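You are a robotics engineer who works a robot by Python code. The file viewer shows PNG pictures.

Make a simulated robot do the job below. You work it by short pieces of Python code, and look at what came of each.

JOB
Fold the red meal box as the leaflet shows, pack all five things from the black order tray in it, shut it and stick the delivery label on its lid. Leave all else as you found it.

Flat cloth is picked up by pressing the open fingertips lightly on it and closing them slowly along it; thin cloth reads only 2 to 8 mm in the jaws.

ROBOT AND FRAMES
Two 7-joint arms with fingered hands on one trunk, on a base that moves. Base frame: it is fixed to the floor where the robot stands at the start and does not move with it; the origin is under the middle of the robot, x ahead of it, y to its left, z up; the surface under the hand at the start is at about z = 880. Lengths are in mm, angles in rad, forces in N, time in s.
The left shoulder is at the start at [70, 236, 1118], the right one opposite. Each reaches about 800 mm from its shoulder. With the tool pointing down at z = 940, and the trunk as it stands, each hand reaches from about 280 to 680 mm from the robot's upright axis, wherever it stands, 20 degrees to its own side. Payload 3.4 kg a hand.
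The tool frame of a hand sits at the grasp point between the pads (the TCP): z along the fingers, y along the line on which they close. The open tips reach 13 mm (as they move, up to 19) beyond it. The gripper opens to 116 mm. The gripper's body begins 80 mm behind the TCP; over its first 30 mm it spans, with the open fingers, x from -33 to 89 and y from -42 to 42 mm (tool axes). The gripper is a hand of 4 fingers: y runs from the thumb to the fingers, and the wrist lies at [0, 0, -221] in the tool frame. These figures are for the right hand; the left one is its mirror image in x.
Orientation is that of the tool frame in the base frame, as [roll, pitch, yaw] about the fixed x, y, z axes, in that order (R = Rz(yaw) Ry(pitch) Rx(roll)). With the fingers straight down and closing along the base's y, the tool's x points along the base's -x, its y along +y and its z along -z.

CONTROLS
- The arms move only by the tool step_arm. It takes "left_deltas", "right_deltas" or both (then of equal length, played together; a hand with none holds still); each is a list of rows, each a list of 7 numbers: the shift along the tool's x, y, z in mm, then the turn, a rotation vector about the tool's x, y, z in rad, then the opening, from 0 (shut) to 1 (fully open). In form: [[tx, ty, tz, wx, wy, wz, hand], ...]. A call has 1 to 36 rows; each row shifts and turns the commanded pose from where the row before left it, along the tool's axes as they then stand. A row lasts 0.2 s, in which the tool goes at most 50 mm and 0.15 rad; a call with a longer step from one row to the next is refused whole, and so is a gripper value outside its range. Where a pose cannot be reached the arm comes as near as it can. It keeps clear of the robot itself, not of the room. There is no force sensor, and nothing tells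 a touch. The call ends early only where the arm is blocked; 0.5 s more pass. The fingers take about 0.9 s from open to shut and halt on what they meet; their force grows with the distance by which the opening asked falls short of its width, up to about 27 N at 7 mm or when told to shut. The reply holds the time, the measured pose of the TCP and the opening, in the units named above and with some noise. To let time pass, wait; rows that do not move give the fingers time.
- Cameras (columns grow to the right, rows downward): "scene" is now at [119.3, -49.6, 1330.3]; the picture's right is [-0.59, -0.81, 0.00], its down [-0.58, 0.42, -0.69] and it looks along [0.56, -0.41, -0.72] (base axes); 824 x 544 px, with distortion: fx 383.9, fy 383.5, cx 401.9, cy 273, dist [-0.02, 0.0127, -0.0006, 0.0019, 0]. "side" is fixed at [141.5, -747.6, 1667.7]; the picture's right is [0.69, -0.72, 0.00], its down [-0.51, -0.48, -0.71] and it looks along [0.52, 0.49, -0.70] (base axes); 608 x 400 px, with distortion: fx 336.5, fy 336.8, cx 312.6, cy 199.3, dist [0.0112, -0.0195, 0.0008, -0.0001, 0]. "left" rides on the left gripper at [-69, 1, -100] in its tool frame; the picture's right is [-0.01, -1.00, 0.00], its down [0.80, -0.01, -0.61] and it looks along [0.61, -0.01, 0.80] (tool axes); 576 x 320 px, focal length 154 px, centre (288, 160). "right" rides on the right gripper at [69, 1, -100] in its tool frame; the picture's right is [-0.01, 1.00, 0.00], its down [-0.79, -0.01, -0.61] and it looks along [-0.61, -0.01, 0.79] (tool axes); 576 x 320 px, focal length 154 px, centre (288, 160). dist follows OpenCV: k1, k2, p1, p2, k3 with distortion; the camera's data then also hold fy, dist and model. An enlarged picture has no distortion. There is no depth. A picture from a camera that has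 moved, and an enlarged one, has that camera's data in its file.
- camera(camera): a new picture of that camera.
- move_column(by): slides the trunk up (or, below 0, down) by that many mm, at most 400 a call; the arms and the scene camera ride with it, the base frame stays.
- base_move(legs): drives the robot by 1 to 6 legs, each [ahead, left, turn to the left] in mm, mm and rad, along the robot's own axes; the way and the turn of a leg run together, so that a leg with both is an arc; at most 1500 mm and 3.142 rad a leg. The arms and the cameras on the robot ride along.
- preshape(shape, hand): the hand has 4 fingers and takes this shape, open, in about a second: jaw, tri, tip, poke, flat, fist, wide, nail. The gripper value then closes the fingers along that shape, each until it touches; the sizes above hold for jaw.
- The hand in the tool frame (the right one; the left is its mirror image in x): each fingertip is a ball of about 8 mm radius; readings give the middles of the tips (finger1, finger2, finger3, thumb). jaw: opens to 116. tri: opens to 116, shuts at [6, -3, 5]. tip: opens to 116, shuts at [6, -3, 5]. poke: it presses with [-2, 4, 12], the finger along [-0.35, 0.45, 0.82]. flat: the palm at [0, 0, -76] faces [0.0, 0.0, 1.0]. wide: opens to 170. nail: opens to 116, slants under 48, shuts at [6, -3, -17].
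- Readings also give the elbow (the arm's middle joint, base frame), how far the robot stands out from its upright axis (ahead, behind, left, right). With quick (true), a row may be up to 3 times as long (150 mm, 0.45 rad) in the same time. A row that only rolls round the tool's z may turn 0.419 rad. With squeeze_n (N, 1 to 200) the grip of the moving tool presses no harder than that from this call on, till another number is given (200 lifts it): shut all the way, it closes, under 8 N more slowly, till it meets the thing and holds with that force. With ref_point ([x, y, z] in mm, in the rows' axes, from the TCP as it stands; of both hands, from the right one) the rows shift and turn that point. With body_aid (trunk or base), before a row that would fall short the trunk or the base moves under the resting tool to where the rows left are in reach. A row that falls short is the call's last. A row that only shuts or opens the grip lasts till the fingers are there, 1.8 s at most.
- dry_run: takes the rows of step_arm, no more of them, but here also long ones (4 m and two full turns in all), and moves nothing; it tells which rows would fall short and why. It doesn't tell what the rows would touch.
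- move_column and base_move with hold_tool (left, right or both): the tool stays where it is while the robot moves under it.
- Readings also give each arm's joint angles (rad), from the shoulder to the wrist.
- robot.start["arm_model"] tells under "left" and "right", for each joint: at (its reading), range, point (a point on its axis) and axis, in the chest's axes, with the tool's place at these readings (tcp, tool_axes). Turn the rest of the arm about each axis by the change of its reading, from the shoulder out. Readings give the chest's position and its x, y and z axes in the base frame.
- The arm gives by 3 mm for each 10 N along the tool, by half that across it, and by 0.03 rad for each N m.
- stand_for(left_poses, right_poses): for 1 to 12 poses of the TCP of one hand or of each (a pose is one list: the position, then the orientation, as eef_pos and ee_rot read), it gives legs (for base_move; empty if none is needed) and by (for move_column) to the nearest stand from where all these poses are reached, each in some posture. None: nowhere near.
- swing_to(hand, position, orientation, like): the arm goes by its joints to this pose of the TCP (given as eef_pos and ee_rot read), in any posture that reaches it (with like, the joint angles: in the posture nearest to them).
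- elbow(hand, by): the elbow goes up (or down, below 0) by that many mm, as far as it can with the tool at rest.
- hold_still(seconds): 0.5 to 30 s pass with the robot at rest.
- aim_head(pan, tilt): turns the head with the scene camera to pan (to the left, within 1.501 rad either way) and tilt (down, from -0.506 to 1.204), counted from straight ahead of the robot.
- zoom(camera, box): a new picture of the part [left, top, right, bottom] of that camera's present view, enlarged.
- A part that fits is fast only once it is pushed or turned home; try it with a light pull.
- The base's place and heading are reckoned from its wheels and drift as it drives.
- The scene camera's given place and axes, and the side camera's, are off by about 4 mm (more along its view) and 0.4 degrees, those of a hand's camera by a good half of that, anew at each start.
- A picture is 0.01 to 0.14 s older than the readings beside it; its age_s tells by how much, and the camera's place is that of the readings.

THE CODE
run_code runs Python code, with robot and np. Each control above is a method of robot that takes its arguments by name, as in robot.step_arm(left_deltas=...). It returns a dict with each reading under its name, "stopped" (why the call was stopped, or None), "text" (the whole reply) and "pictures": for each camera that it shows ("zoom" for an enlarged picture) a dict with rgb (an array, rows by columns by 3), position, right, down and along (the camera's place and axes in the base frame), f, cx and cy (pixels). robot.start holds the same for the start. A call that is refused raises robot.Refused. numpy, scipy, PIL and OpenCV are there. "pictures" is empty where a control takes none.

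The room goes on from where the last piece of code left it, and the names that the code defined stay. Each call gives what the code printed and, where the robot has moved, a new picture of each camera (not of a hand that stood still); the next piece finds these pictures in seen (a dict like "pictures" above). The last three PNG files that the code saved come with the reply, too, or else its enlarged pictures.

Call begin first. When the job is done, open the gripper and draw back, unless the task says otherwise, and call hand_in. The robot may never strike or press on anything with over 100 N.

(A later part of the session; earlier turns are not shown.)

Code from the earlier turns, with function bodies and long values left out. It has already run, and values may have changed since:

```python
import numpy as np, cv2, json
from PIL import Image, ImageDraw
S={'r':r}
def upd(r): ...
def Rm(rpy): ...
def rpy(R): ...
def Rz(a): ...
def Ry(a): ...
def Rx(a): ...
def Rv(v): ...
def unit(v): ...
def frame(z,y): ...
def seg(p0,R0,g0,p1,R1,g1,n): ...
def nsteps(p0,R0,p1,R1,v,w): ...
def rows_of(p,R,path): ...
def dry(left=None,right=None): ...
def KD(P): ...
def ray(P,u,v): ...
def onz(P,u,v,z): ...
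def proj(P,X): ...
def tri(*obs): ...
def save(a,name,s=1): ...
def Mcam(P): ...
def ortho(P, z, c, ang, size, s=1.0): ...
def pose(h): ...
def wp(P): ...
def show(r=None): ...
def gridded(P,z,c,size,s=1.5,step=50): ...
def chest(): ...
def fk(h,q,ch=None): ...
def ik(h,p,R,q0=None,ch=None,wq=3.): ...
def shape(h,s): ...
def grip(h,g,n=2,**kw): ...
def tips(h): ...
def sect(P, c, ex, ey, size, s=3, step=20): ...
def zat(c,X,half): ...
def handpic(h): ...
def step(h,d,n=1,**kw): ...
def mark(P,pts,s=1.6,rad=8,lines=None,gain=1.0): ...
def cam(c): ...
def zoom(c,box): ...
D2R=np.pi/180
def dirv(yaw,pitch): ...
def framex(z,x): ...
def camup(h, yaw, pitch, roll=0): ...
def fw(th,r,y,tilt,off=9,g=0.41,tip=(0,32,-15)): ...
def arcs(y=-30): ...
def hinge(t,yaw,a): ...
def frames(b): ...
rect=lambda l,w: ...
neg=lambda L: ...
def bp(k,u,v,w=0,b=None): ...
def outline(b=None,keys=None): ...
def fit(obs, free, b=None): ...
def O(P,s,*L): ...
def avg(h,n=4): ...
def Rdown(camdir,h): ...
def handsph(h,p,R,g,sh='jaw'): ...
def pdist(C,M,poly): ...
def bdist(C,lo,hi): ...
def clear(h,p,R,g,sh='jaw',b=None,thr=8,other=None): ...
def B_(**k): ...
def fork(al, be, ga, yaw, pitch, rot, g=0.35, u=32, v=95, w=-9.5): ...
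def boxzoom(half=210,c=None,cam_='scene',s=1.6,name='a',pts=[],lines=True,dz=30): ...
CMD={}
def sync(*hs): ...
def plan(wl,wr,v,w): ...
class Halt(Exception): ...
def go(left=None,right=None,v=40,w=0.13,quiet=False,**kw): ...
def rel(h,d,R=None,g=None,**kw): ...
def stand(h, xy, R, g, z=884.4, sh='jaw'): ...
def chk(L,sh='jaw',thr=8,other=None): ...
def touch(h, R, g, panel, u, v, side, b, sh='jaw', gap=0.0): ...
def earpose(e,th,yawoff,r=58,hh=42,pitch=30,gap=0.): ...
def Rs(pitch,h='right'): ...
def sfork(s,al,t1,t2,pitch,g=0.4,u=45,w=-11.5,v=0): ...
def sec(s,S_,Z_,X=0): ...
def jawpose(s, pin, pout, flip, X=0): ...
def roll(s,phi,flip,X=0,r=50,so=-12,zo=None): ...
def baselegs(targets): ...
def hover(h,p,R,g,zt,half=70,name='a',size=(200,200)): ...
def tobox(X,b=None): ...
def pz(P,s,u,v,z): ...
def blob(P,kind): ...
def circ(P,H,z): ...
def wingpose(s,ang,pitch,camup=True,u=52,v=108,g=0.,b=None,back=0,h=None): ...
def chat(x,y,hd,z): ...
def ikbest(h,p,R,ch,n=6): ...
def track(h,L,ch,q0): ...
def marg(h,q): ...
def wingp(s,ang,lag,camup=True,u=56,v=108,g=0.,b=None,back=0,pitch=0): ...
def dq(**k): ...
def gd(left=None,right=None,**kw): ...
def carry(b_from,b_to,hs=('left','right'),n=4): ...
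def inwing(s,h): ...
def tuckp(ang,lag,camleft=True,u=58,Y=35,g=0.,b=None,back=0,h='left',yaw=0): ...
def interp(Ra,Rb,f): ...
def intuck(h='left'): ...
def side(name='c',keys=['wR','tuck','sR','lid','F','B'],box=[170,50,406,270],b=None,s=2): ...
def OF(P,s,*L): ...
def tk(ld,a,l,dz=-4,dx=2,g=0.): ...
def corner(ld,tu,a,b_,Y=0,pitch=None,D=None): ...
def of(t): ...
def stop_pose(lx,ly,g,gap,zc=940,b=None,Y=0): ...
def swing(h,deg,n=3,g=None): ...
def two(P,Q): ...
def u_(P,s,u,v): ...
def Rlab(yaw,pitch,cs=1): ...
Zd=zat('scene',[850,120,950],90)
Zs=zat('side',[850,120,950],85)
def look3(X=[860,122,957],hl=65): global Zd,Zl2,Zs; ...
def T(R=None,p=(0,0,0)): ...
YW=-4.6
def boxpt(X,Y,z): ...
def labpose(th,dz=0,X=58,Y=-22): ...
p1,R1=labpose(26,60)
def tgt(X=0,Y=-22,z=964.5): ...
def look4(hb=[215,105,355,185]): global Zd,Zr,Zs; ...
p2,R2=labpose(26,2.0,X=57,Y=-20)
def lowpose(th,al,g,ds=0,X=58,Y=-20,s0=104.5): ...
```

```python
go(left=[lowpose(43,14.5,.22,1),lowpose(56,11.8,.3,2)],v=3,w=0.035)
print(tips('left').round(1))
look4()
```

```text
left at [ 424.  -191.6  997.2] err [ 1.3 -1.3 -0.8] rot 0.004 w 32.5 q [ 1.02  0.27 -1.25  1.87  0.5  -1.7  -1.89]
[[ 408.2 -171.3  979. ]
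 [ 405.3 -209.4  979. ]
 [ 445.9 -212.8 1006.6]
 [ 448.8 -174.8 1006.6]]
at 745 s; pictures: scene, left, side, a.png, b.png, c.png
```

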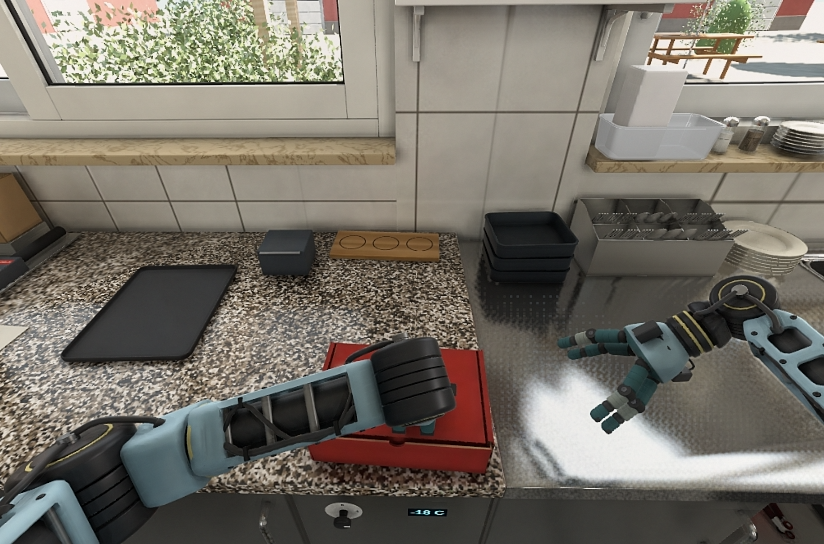

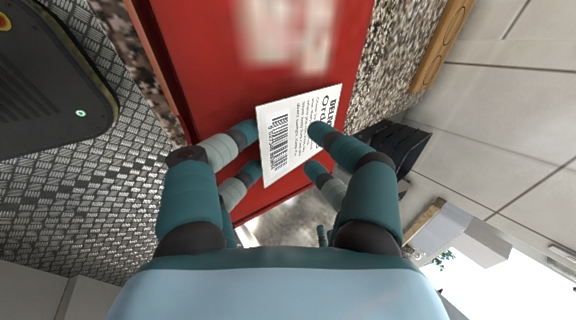

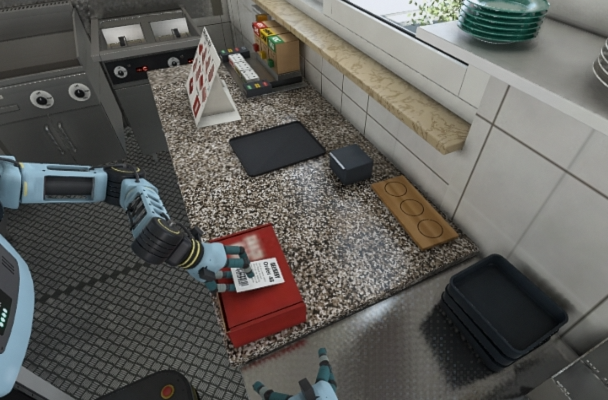

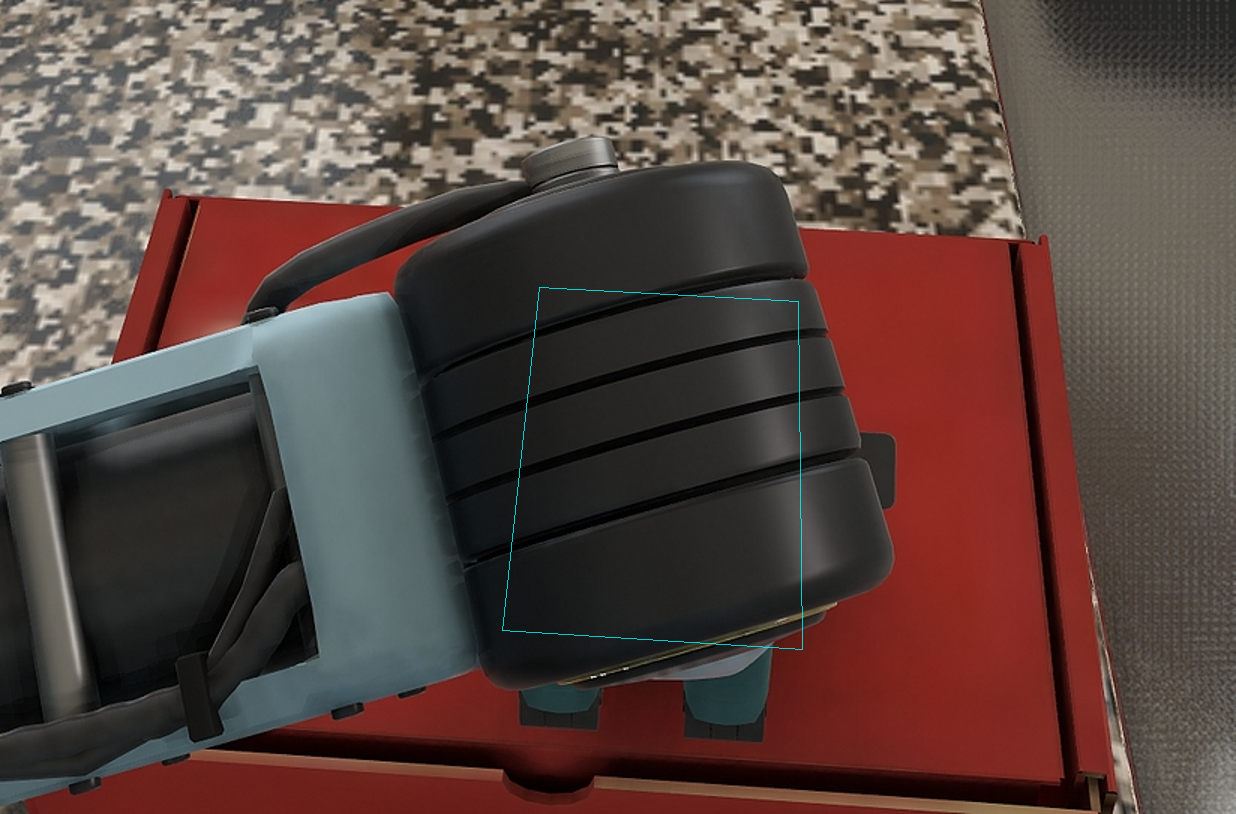

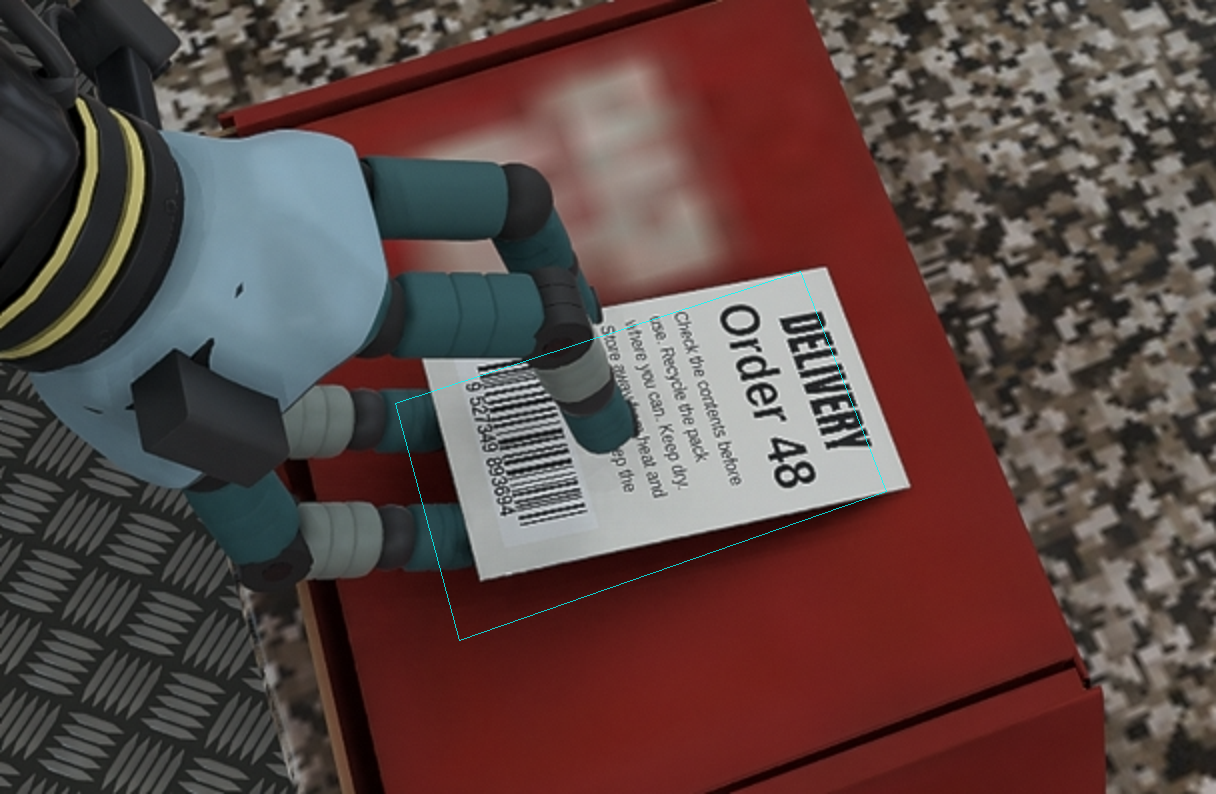

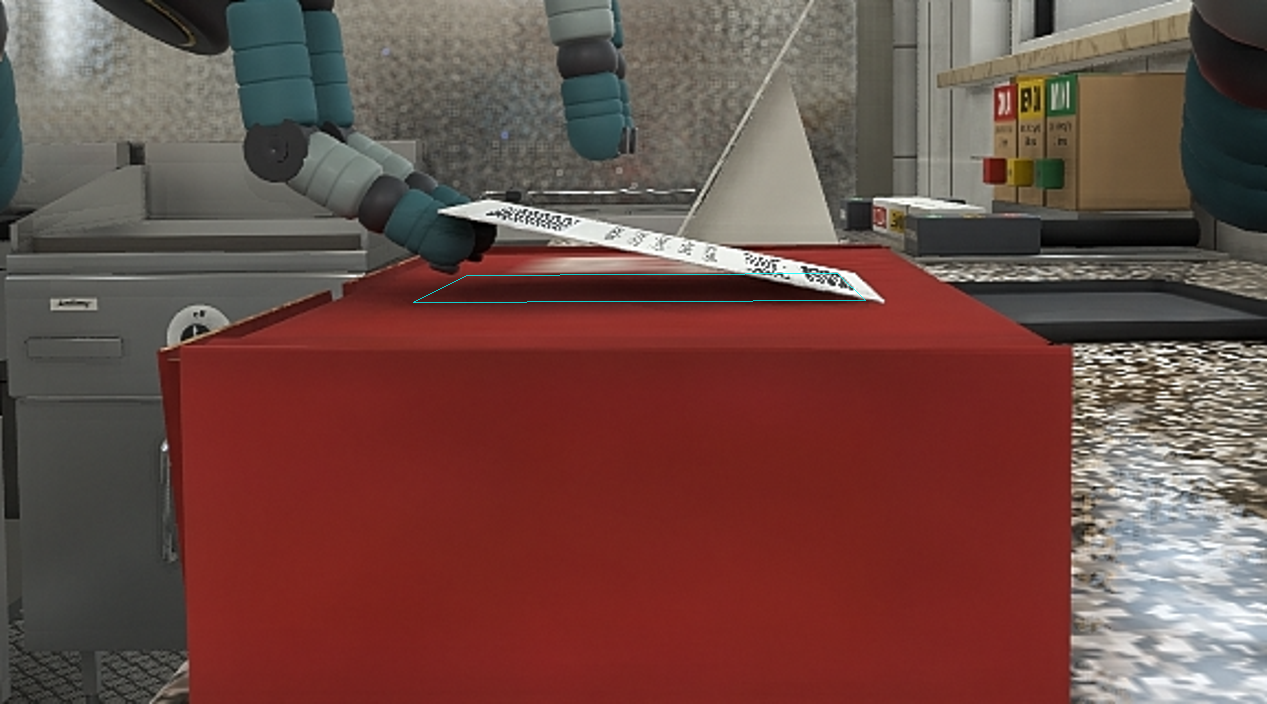

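```python
def tipat(X,z,th,g,Y=-20):
    R=Rlab(YW,th); return boxpt(X,Y,z)-R@np.array([0,8+58*g,5]),R,g
c_=CMD['left'][0]+CMD['left'][1]@np.array([0,8+58*.3,5]); print(tobox(c_))
X0=tobox(c_)[0]
gd(left=[tipat(X0-7,977.5,68,0.4)],v=3,w=0.035)
print(tips('left').round(1))
look4()
```

```text
[-53.585 -20.     97.339]
left at [ 426.  -191.7  992.5] err [ 1.5 -1.3 -1.3] rot 0.006 w 44.5 q [ 1.05  0.21 -1.16  1.7   0.71 -1.74 -1.99]
[[ 400.7 -170.8  976.2]
 [ 398.5 -208.1  977.1]
 [ 455.  -213.3  999. ]
 [ 457.8 -175.4  998.9]]
at 747 s; pictures: scene, left, side, a.png, b.png, c.png
```

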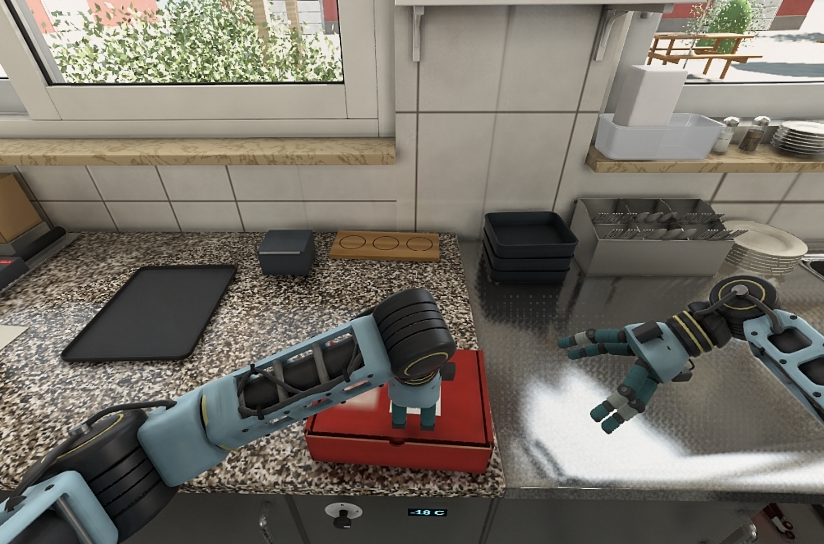

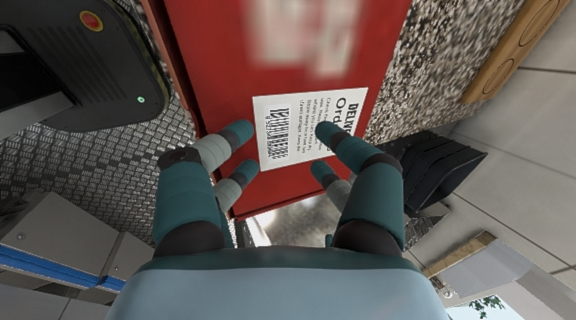

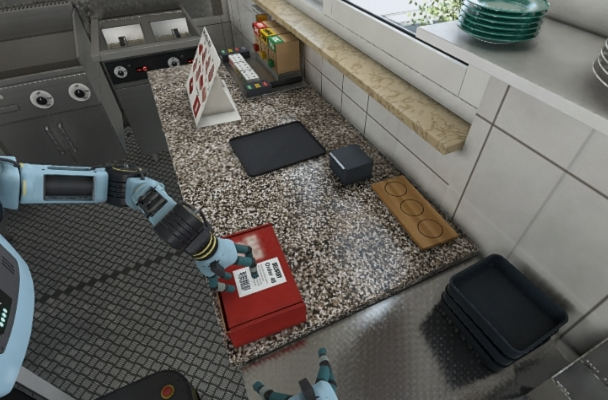

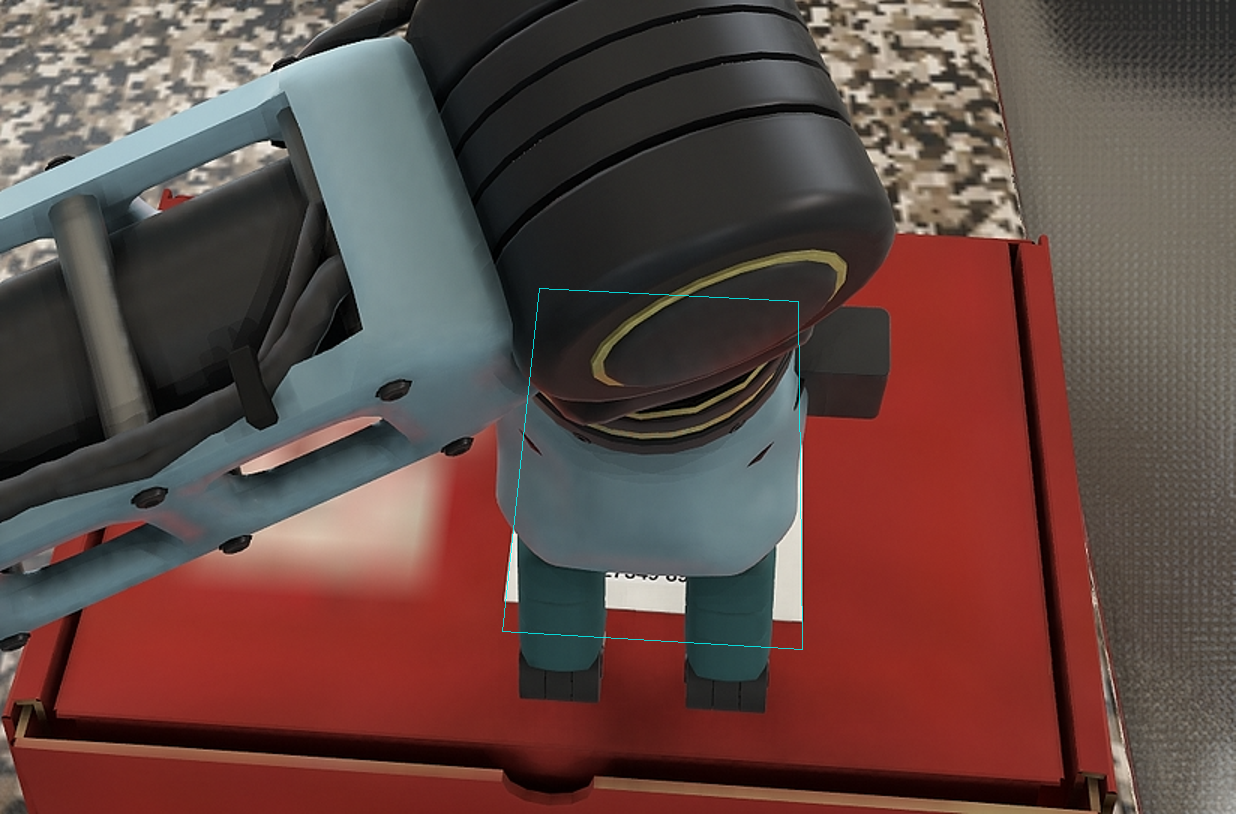

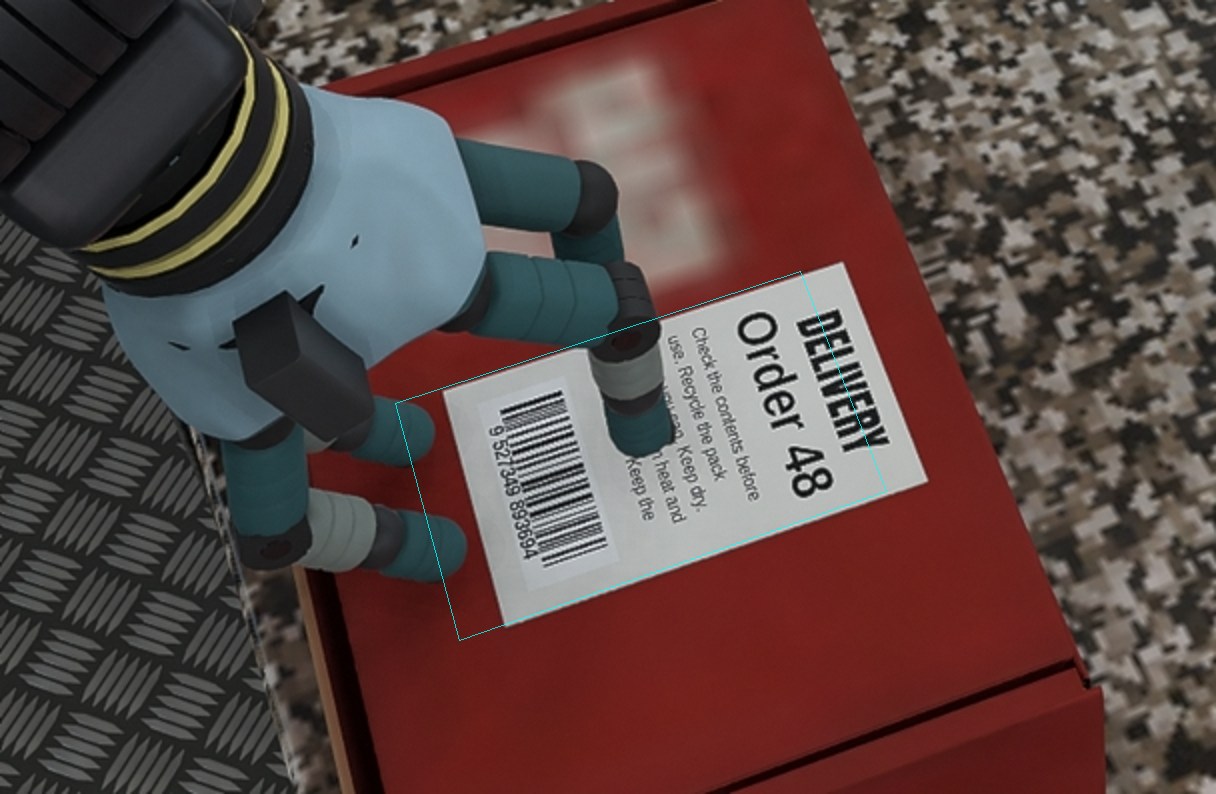

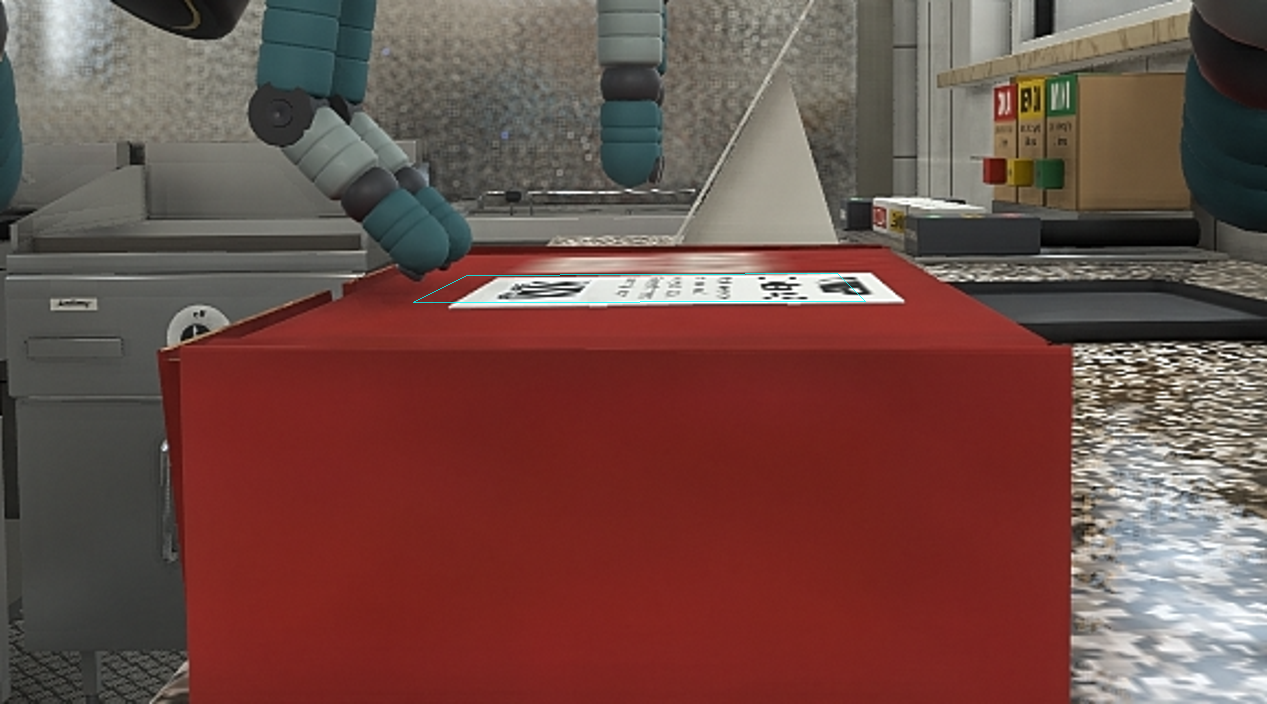

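```python
print([tobox(pz(Zs,2,u,v,963.5)).round(1) for u,v in [(443,392),(843,263),(928,481),(506,626)]])
Rp=Rlab(YW,89.5)
def press(X,Y,ztip,g): return boxpt(X,Y,ztip+5),Rp,g   # ztip: height of the tips' middles
gd(left=[(CMD['left'][0]+[0,0,20],None,None),press(8,-21,995,0.35),press(8,-21,976,0.35)],v=8,w=0.08)
print(tips('left').round(1))
look4()
```

```text
[array([-44.4,  15.2,  81.2]), array([69.2, 14.8, 81.2]), array([ 68.4, -60.8,  81.2]), array([-45. , -60.1,  81.2])]
left at [ 466.4 -196.7  981.3] err [ 0.6 -1.9  0.3] rot 0.001 w 39.7 q [ 1.2  -0.04 -1.06  1.02  0.96 -1.77 -2.31]
[[ 438.7 -176.   975.9]
 [ 437.  -213.   975.9]
 [ 493.  -217.2  976.8]
 [ 495.7 -179.9  976. ]]
at 749 s; pictures: scene, left, side, a.png, b.png, c.png
```

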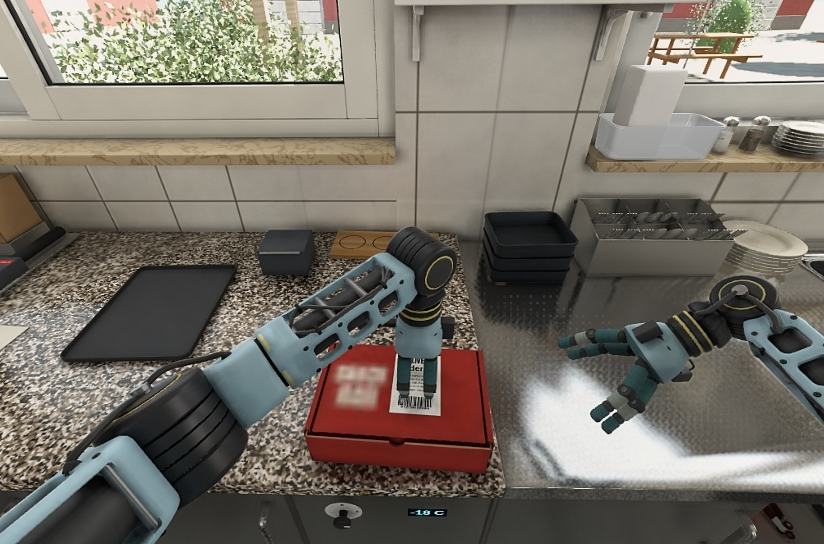

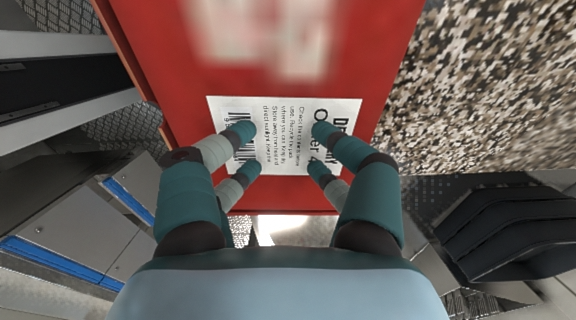

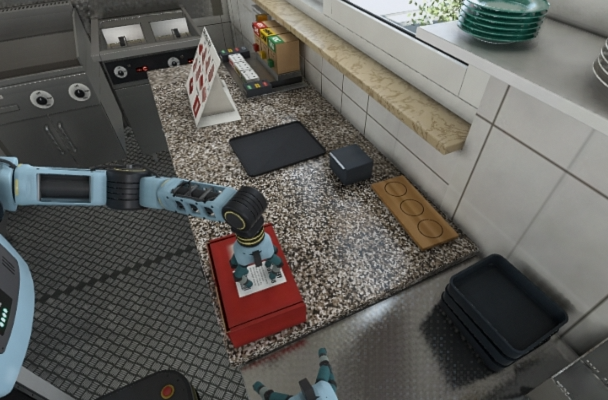

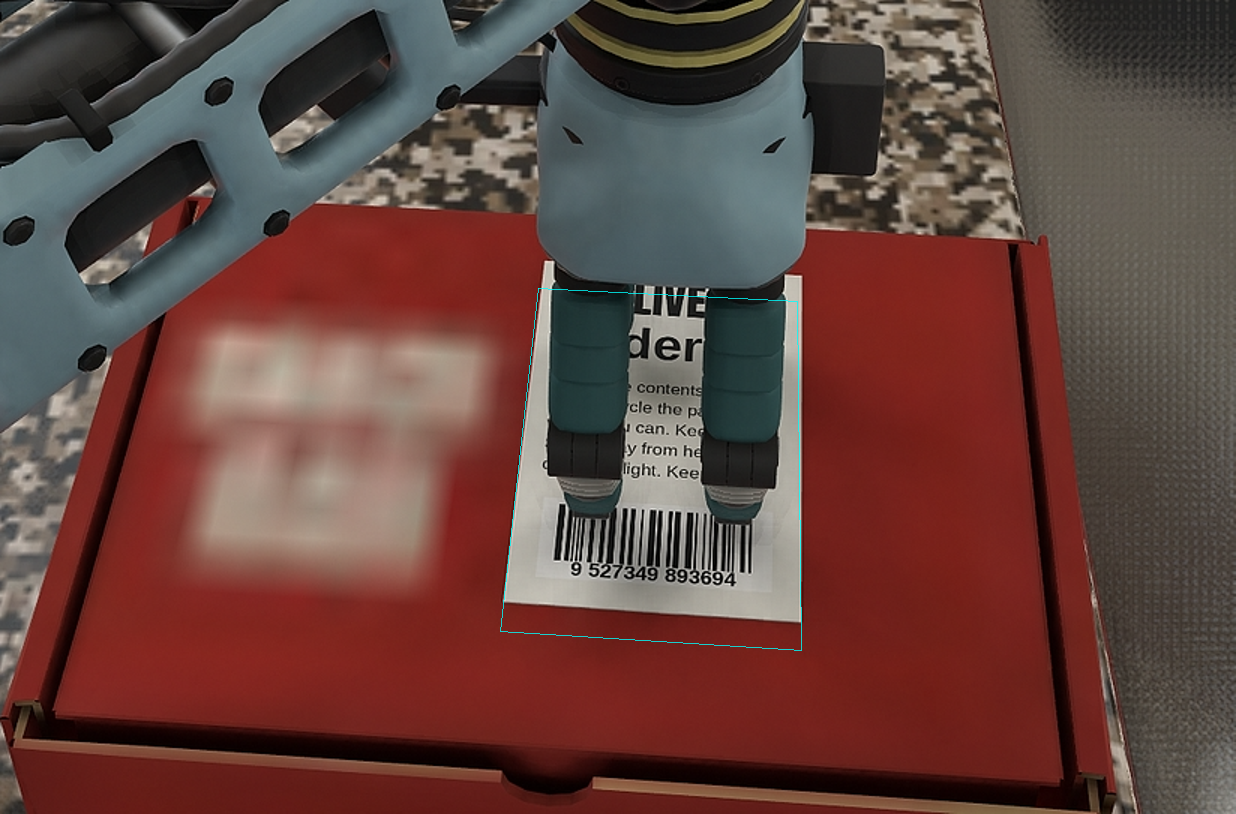

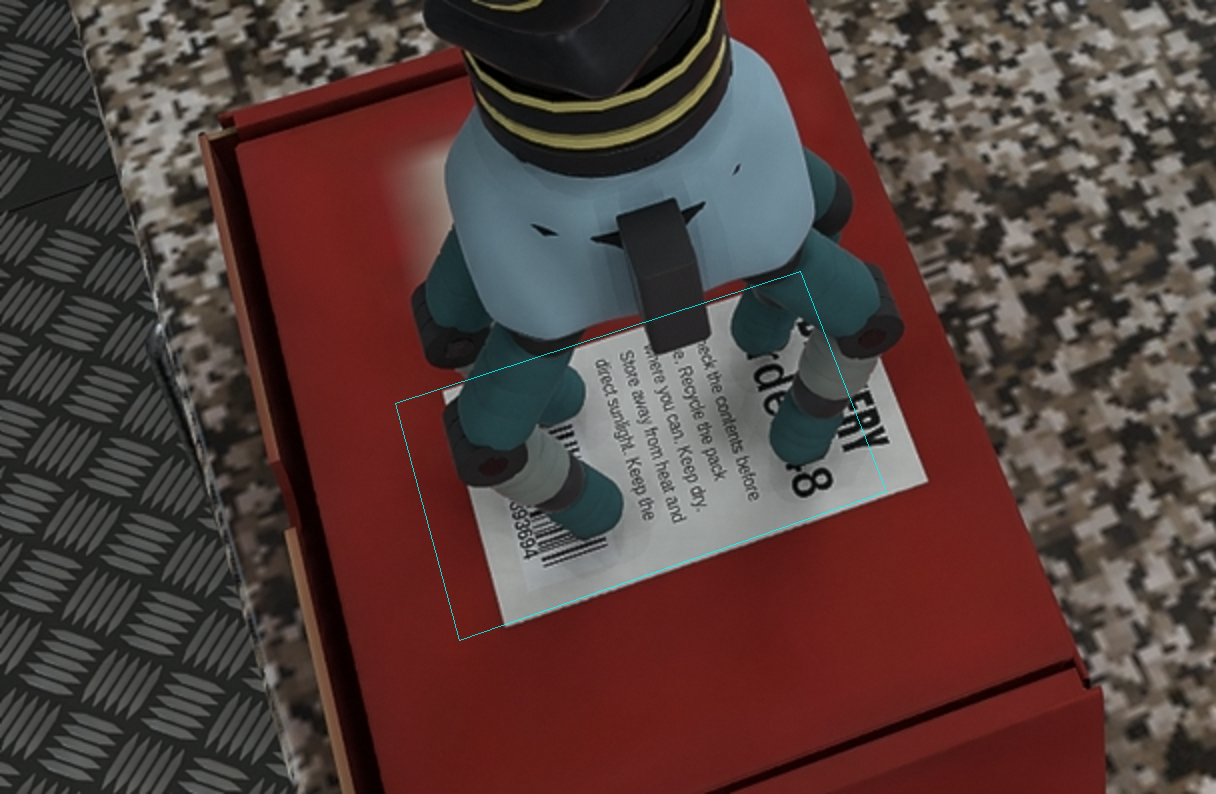

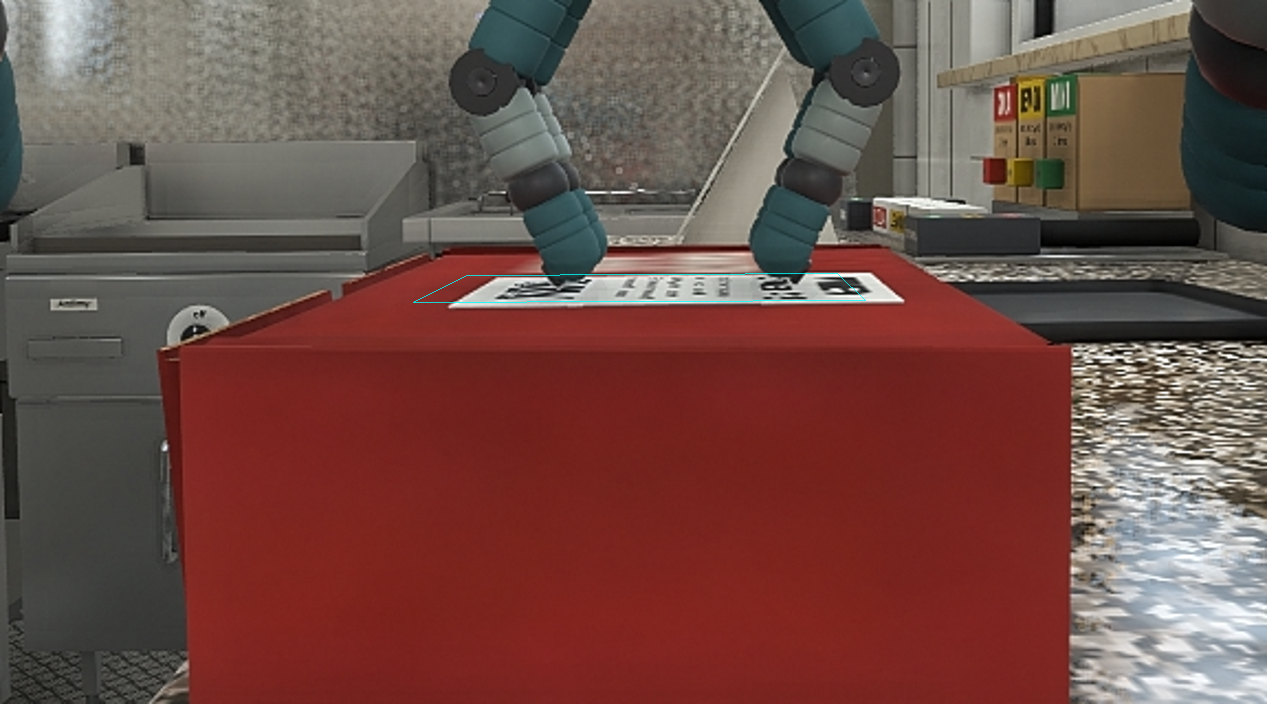

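```python
for zt in (973,971,969.5,968):
    r=go(left=press(8,-20,zt,0.35),v=1.5,quiet=True); p,R=pose('left')
    print(zt,'tcp',p.round(1),'err z %.1f'%(p[2]-CMD['left'][0][2]),'tips z',tips('left')[:,2].round(1),'w',r['left_width'],np.array(r['left_fingertips'])[:,2])
look4()
```

```text
973 tcp [ 467.6 -196.1  977. ] err z -1.0 tips z [971.6 971.6 972.5 971.7] w 39.7 [5.1 5.2 4.7 5.5]
971 tcp [ 467.  -197.2  975.6] err z -0.4 tips z [970.4 970.  971.3 970.5] w 39.6 [4.9 5.2 4.7 5.5]
969.5 tcp [ 467.  -197.1  975.5] err z 1.0 tips z [970.2 970.  970.  971.5] w 41.8 [4.9 5.2 5.9 4.3]
968 tcp [ 467.3 -197.2  975.7] err z 2.7 tips z [969.6 970.1 970.2 970.7] w 40.4 [5.6 5.2 5.9 5.4]
at 753 s; pictures: scene, left, side, a.png, b.png, c.png
```

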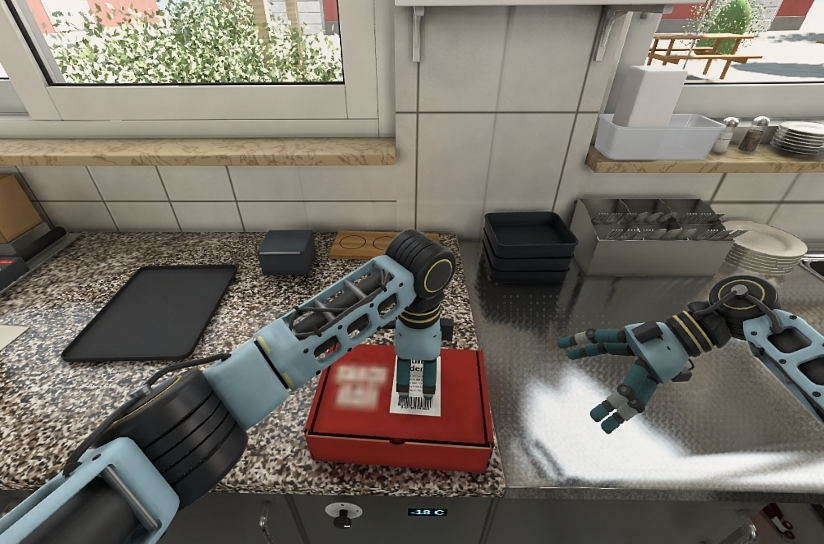

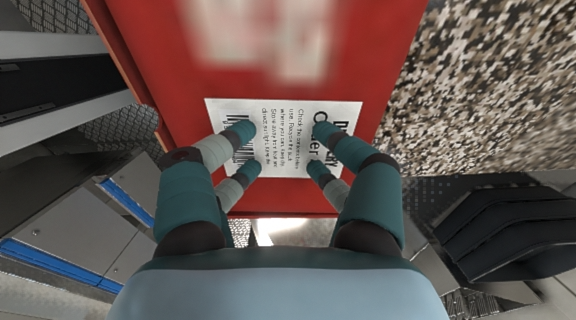

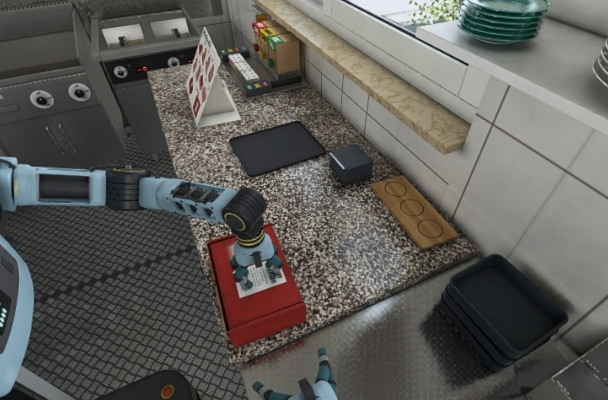

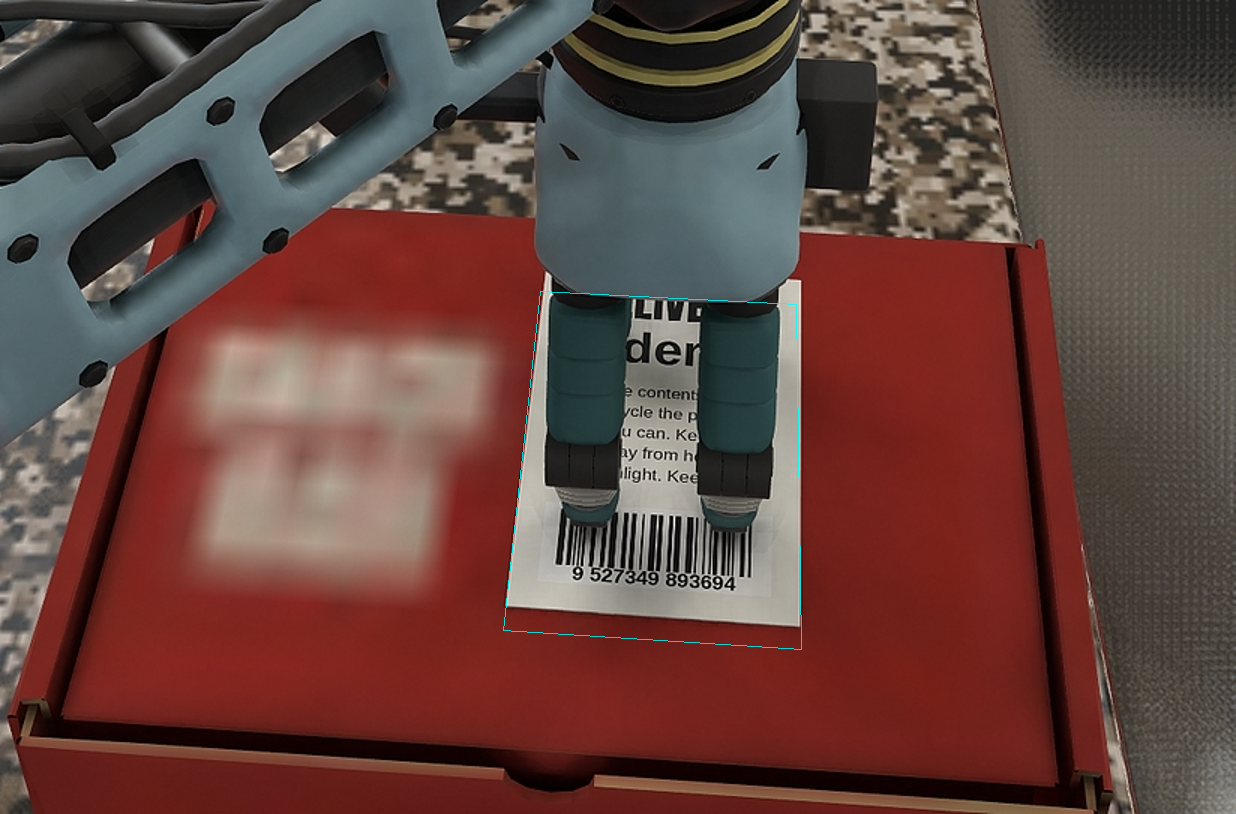

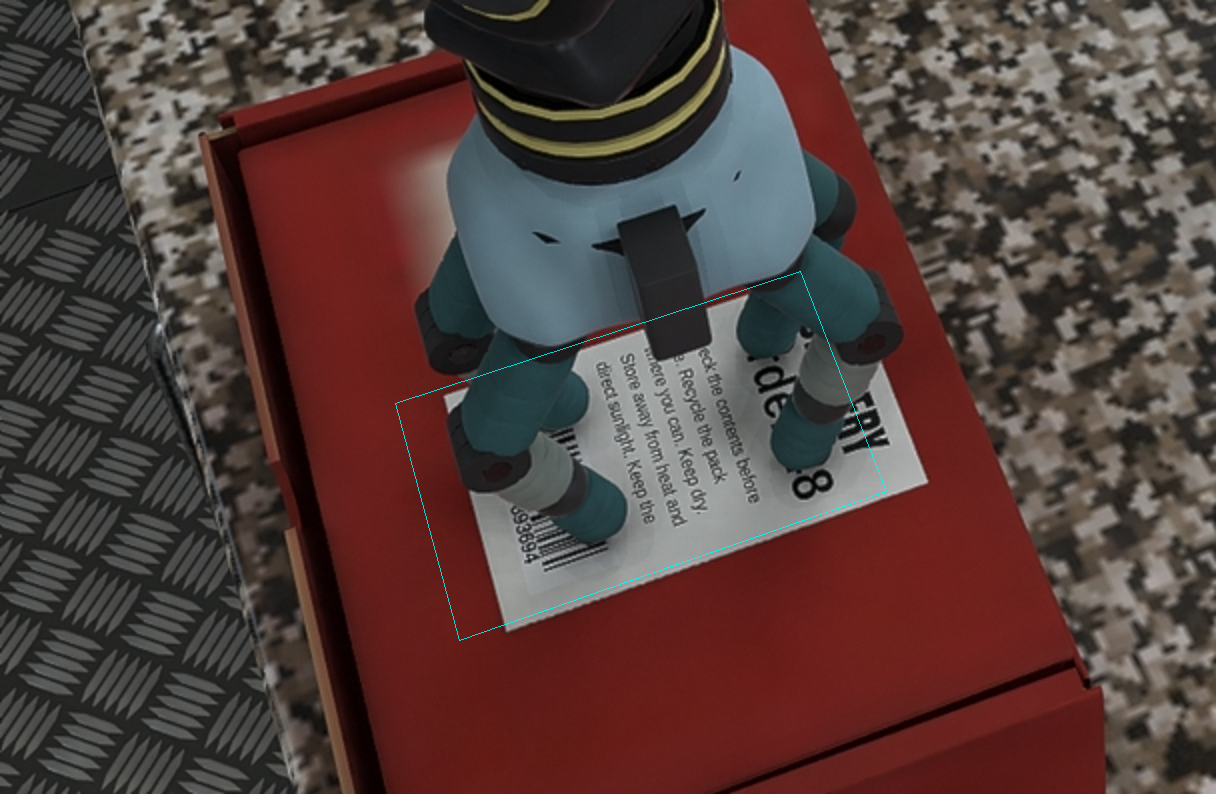

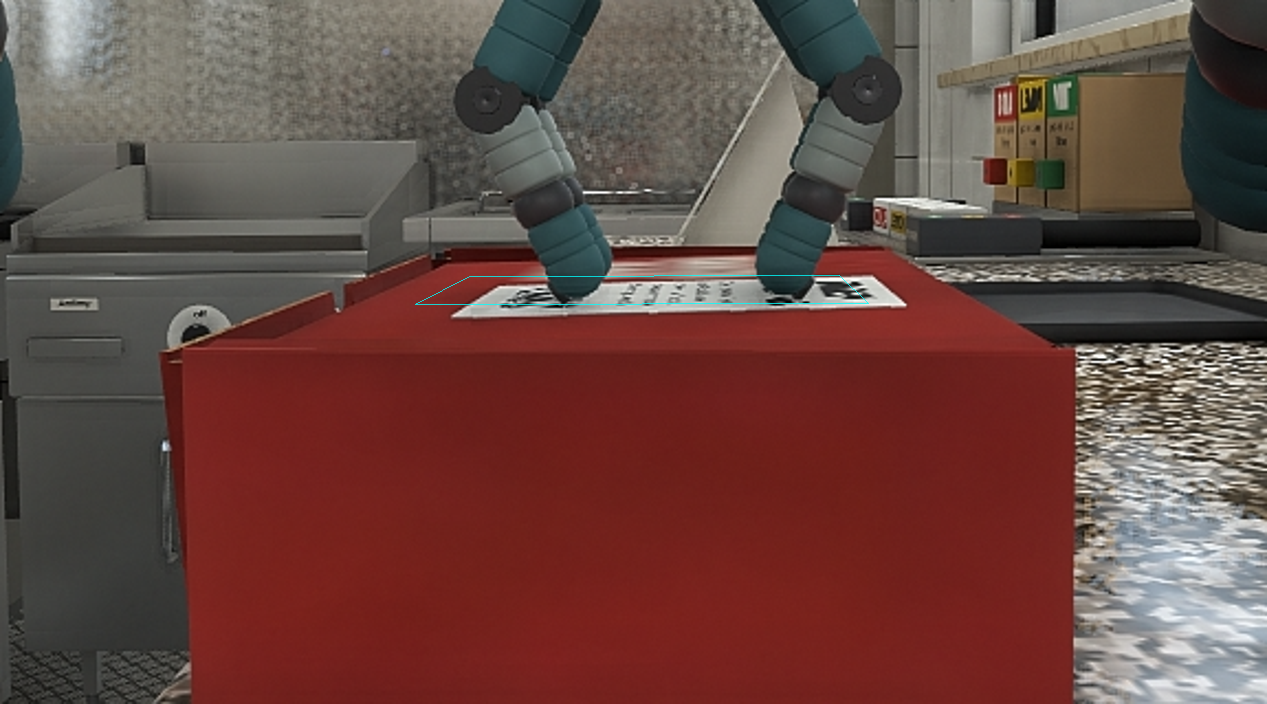

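```python
def rep(n):
    r=S['r']; p,R=pose('left'); print(n,'tcp',p.round(1),'err z %.1f'%(p[2]-CMD['left'][0][2]),'tips z',tips('left')[:,2].round(1),'w',r['left_width'])
go(left=press(8,-20,967.2,0.35),v=1.5,quiet=True); upd(robot.hold_still(seconds=1.5)); rep('mid4')
go(left=[press(8,-20,982,0.35),press(9,-21,982,0.03)],v=4,quiet=True); grip('left',0.03,2)
go(left=press(9,-21,967.5,0.03),v=2,quiet=True); upd(robot.hold_still(seconds=1.2)); rep('centre')
go(left=[press(9,-21,982,0.03),press(9,-21,982,0.62)],v=4,quiet=True); grip('left',0.62,4)
go(left=press(9,-21,967.5,0.62),v=2,quiet=True); upd(robot.hold_still(seconds=1.2)); rep('ends')
Zr=zoom('right',[215,105,355,185]); save(mark(Zr,[],2.2)[::-1,::-1],'c')
go(left=press(9,-21,985,0.62),v=4,quiet=True)
Zr=zoom('right',[215,105,355,185]); save(mark(Zr,[],2.2)[::-1,::-1],'b')
Zs=zat('side',[455,-185,975],110); Image.fromarray(mark(Zs,[],2,lines=tgt())).save('a.png')
```

```text
mid4 tcp [ 467.3 -197.   975.5] err z 3.3 tips z [970.3 969.7 971.9 971. ] w 40.0
centre tcp [ 467.5 -196.7  975.3] err z 2.8 tips z [971.6 970.2 970.6 970.2] w 2.8
ends tcp [ 466.6 -196.6  975.4] err z 2.9 tips z [969.8 968.9 971.1 971.8] w 71.4
at 767 s; pictures: scene, left, side, c.png, b.png, a.png
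```

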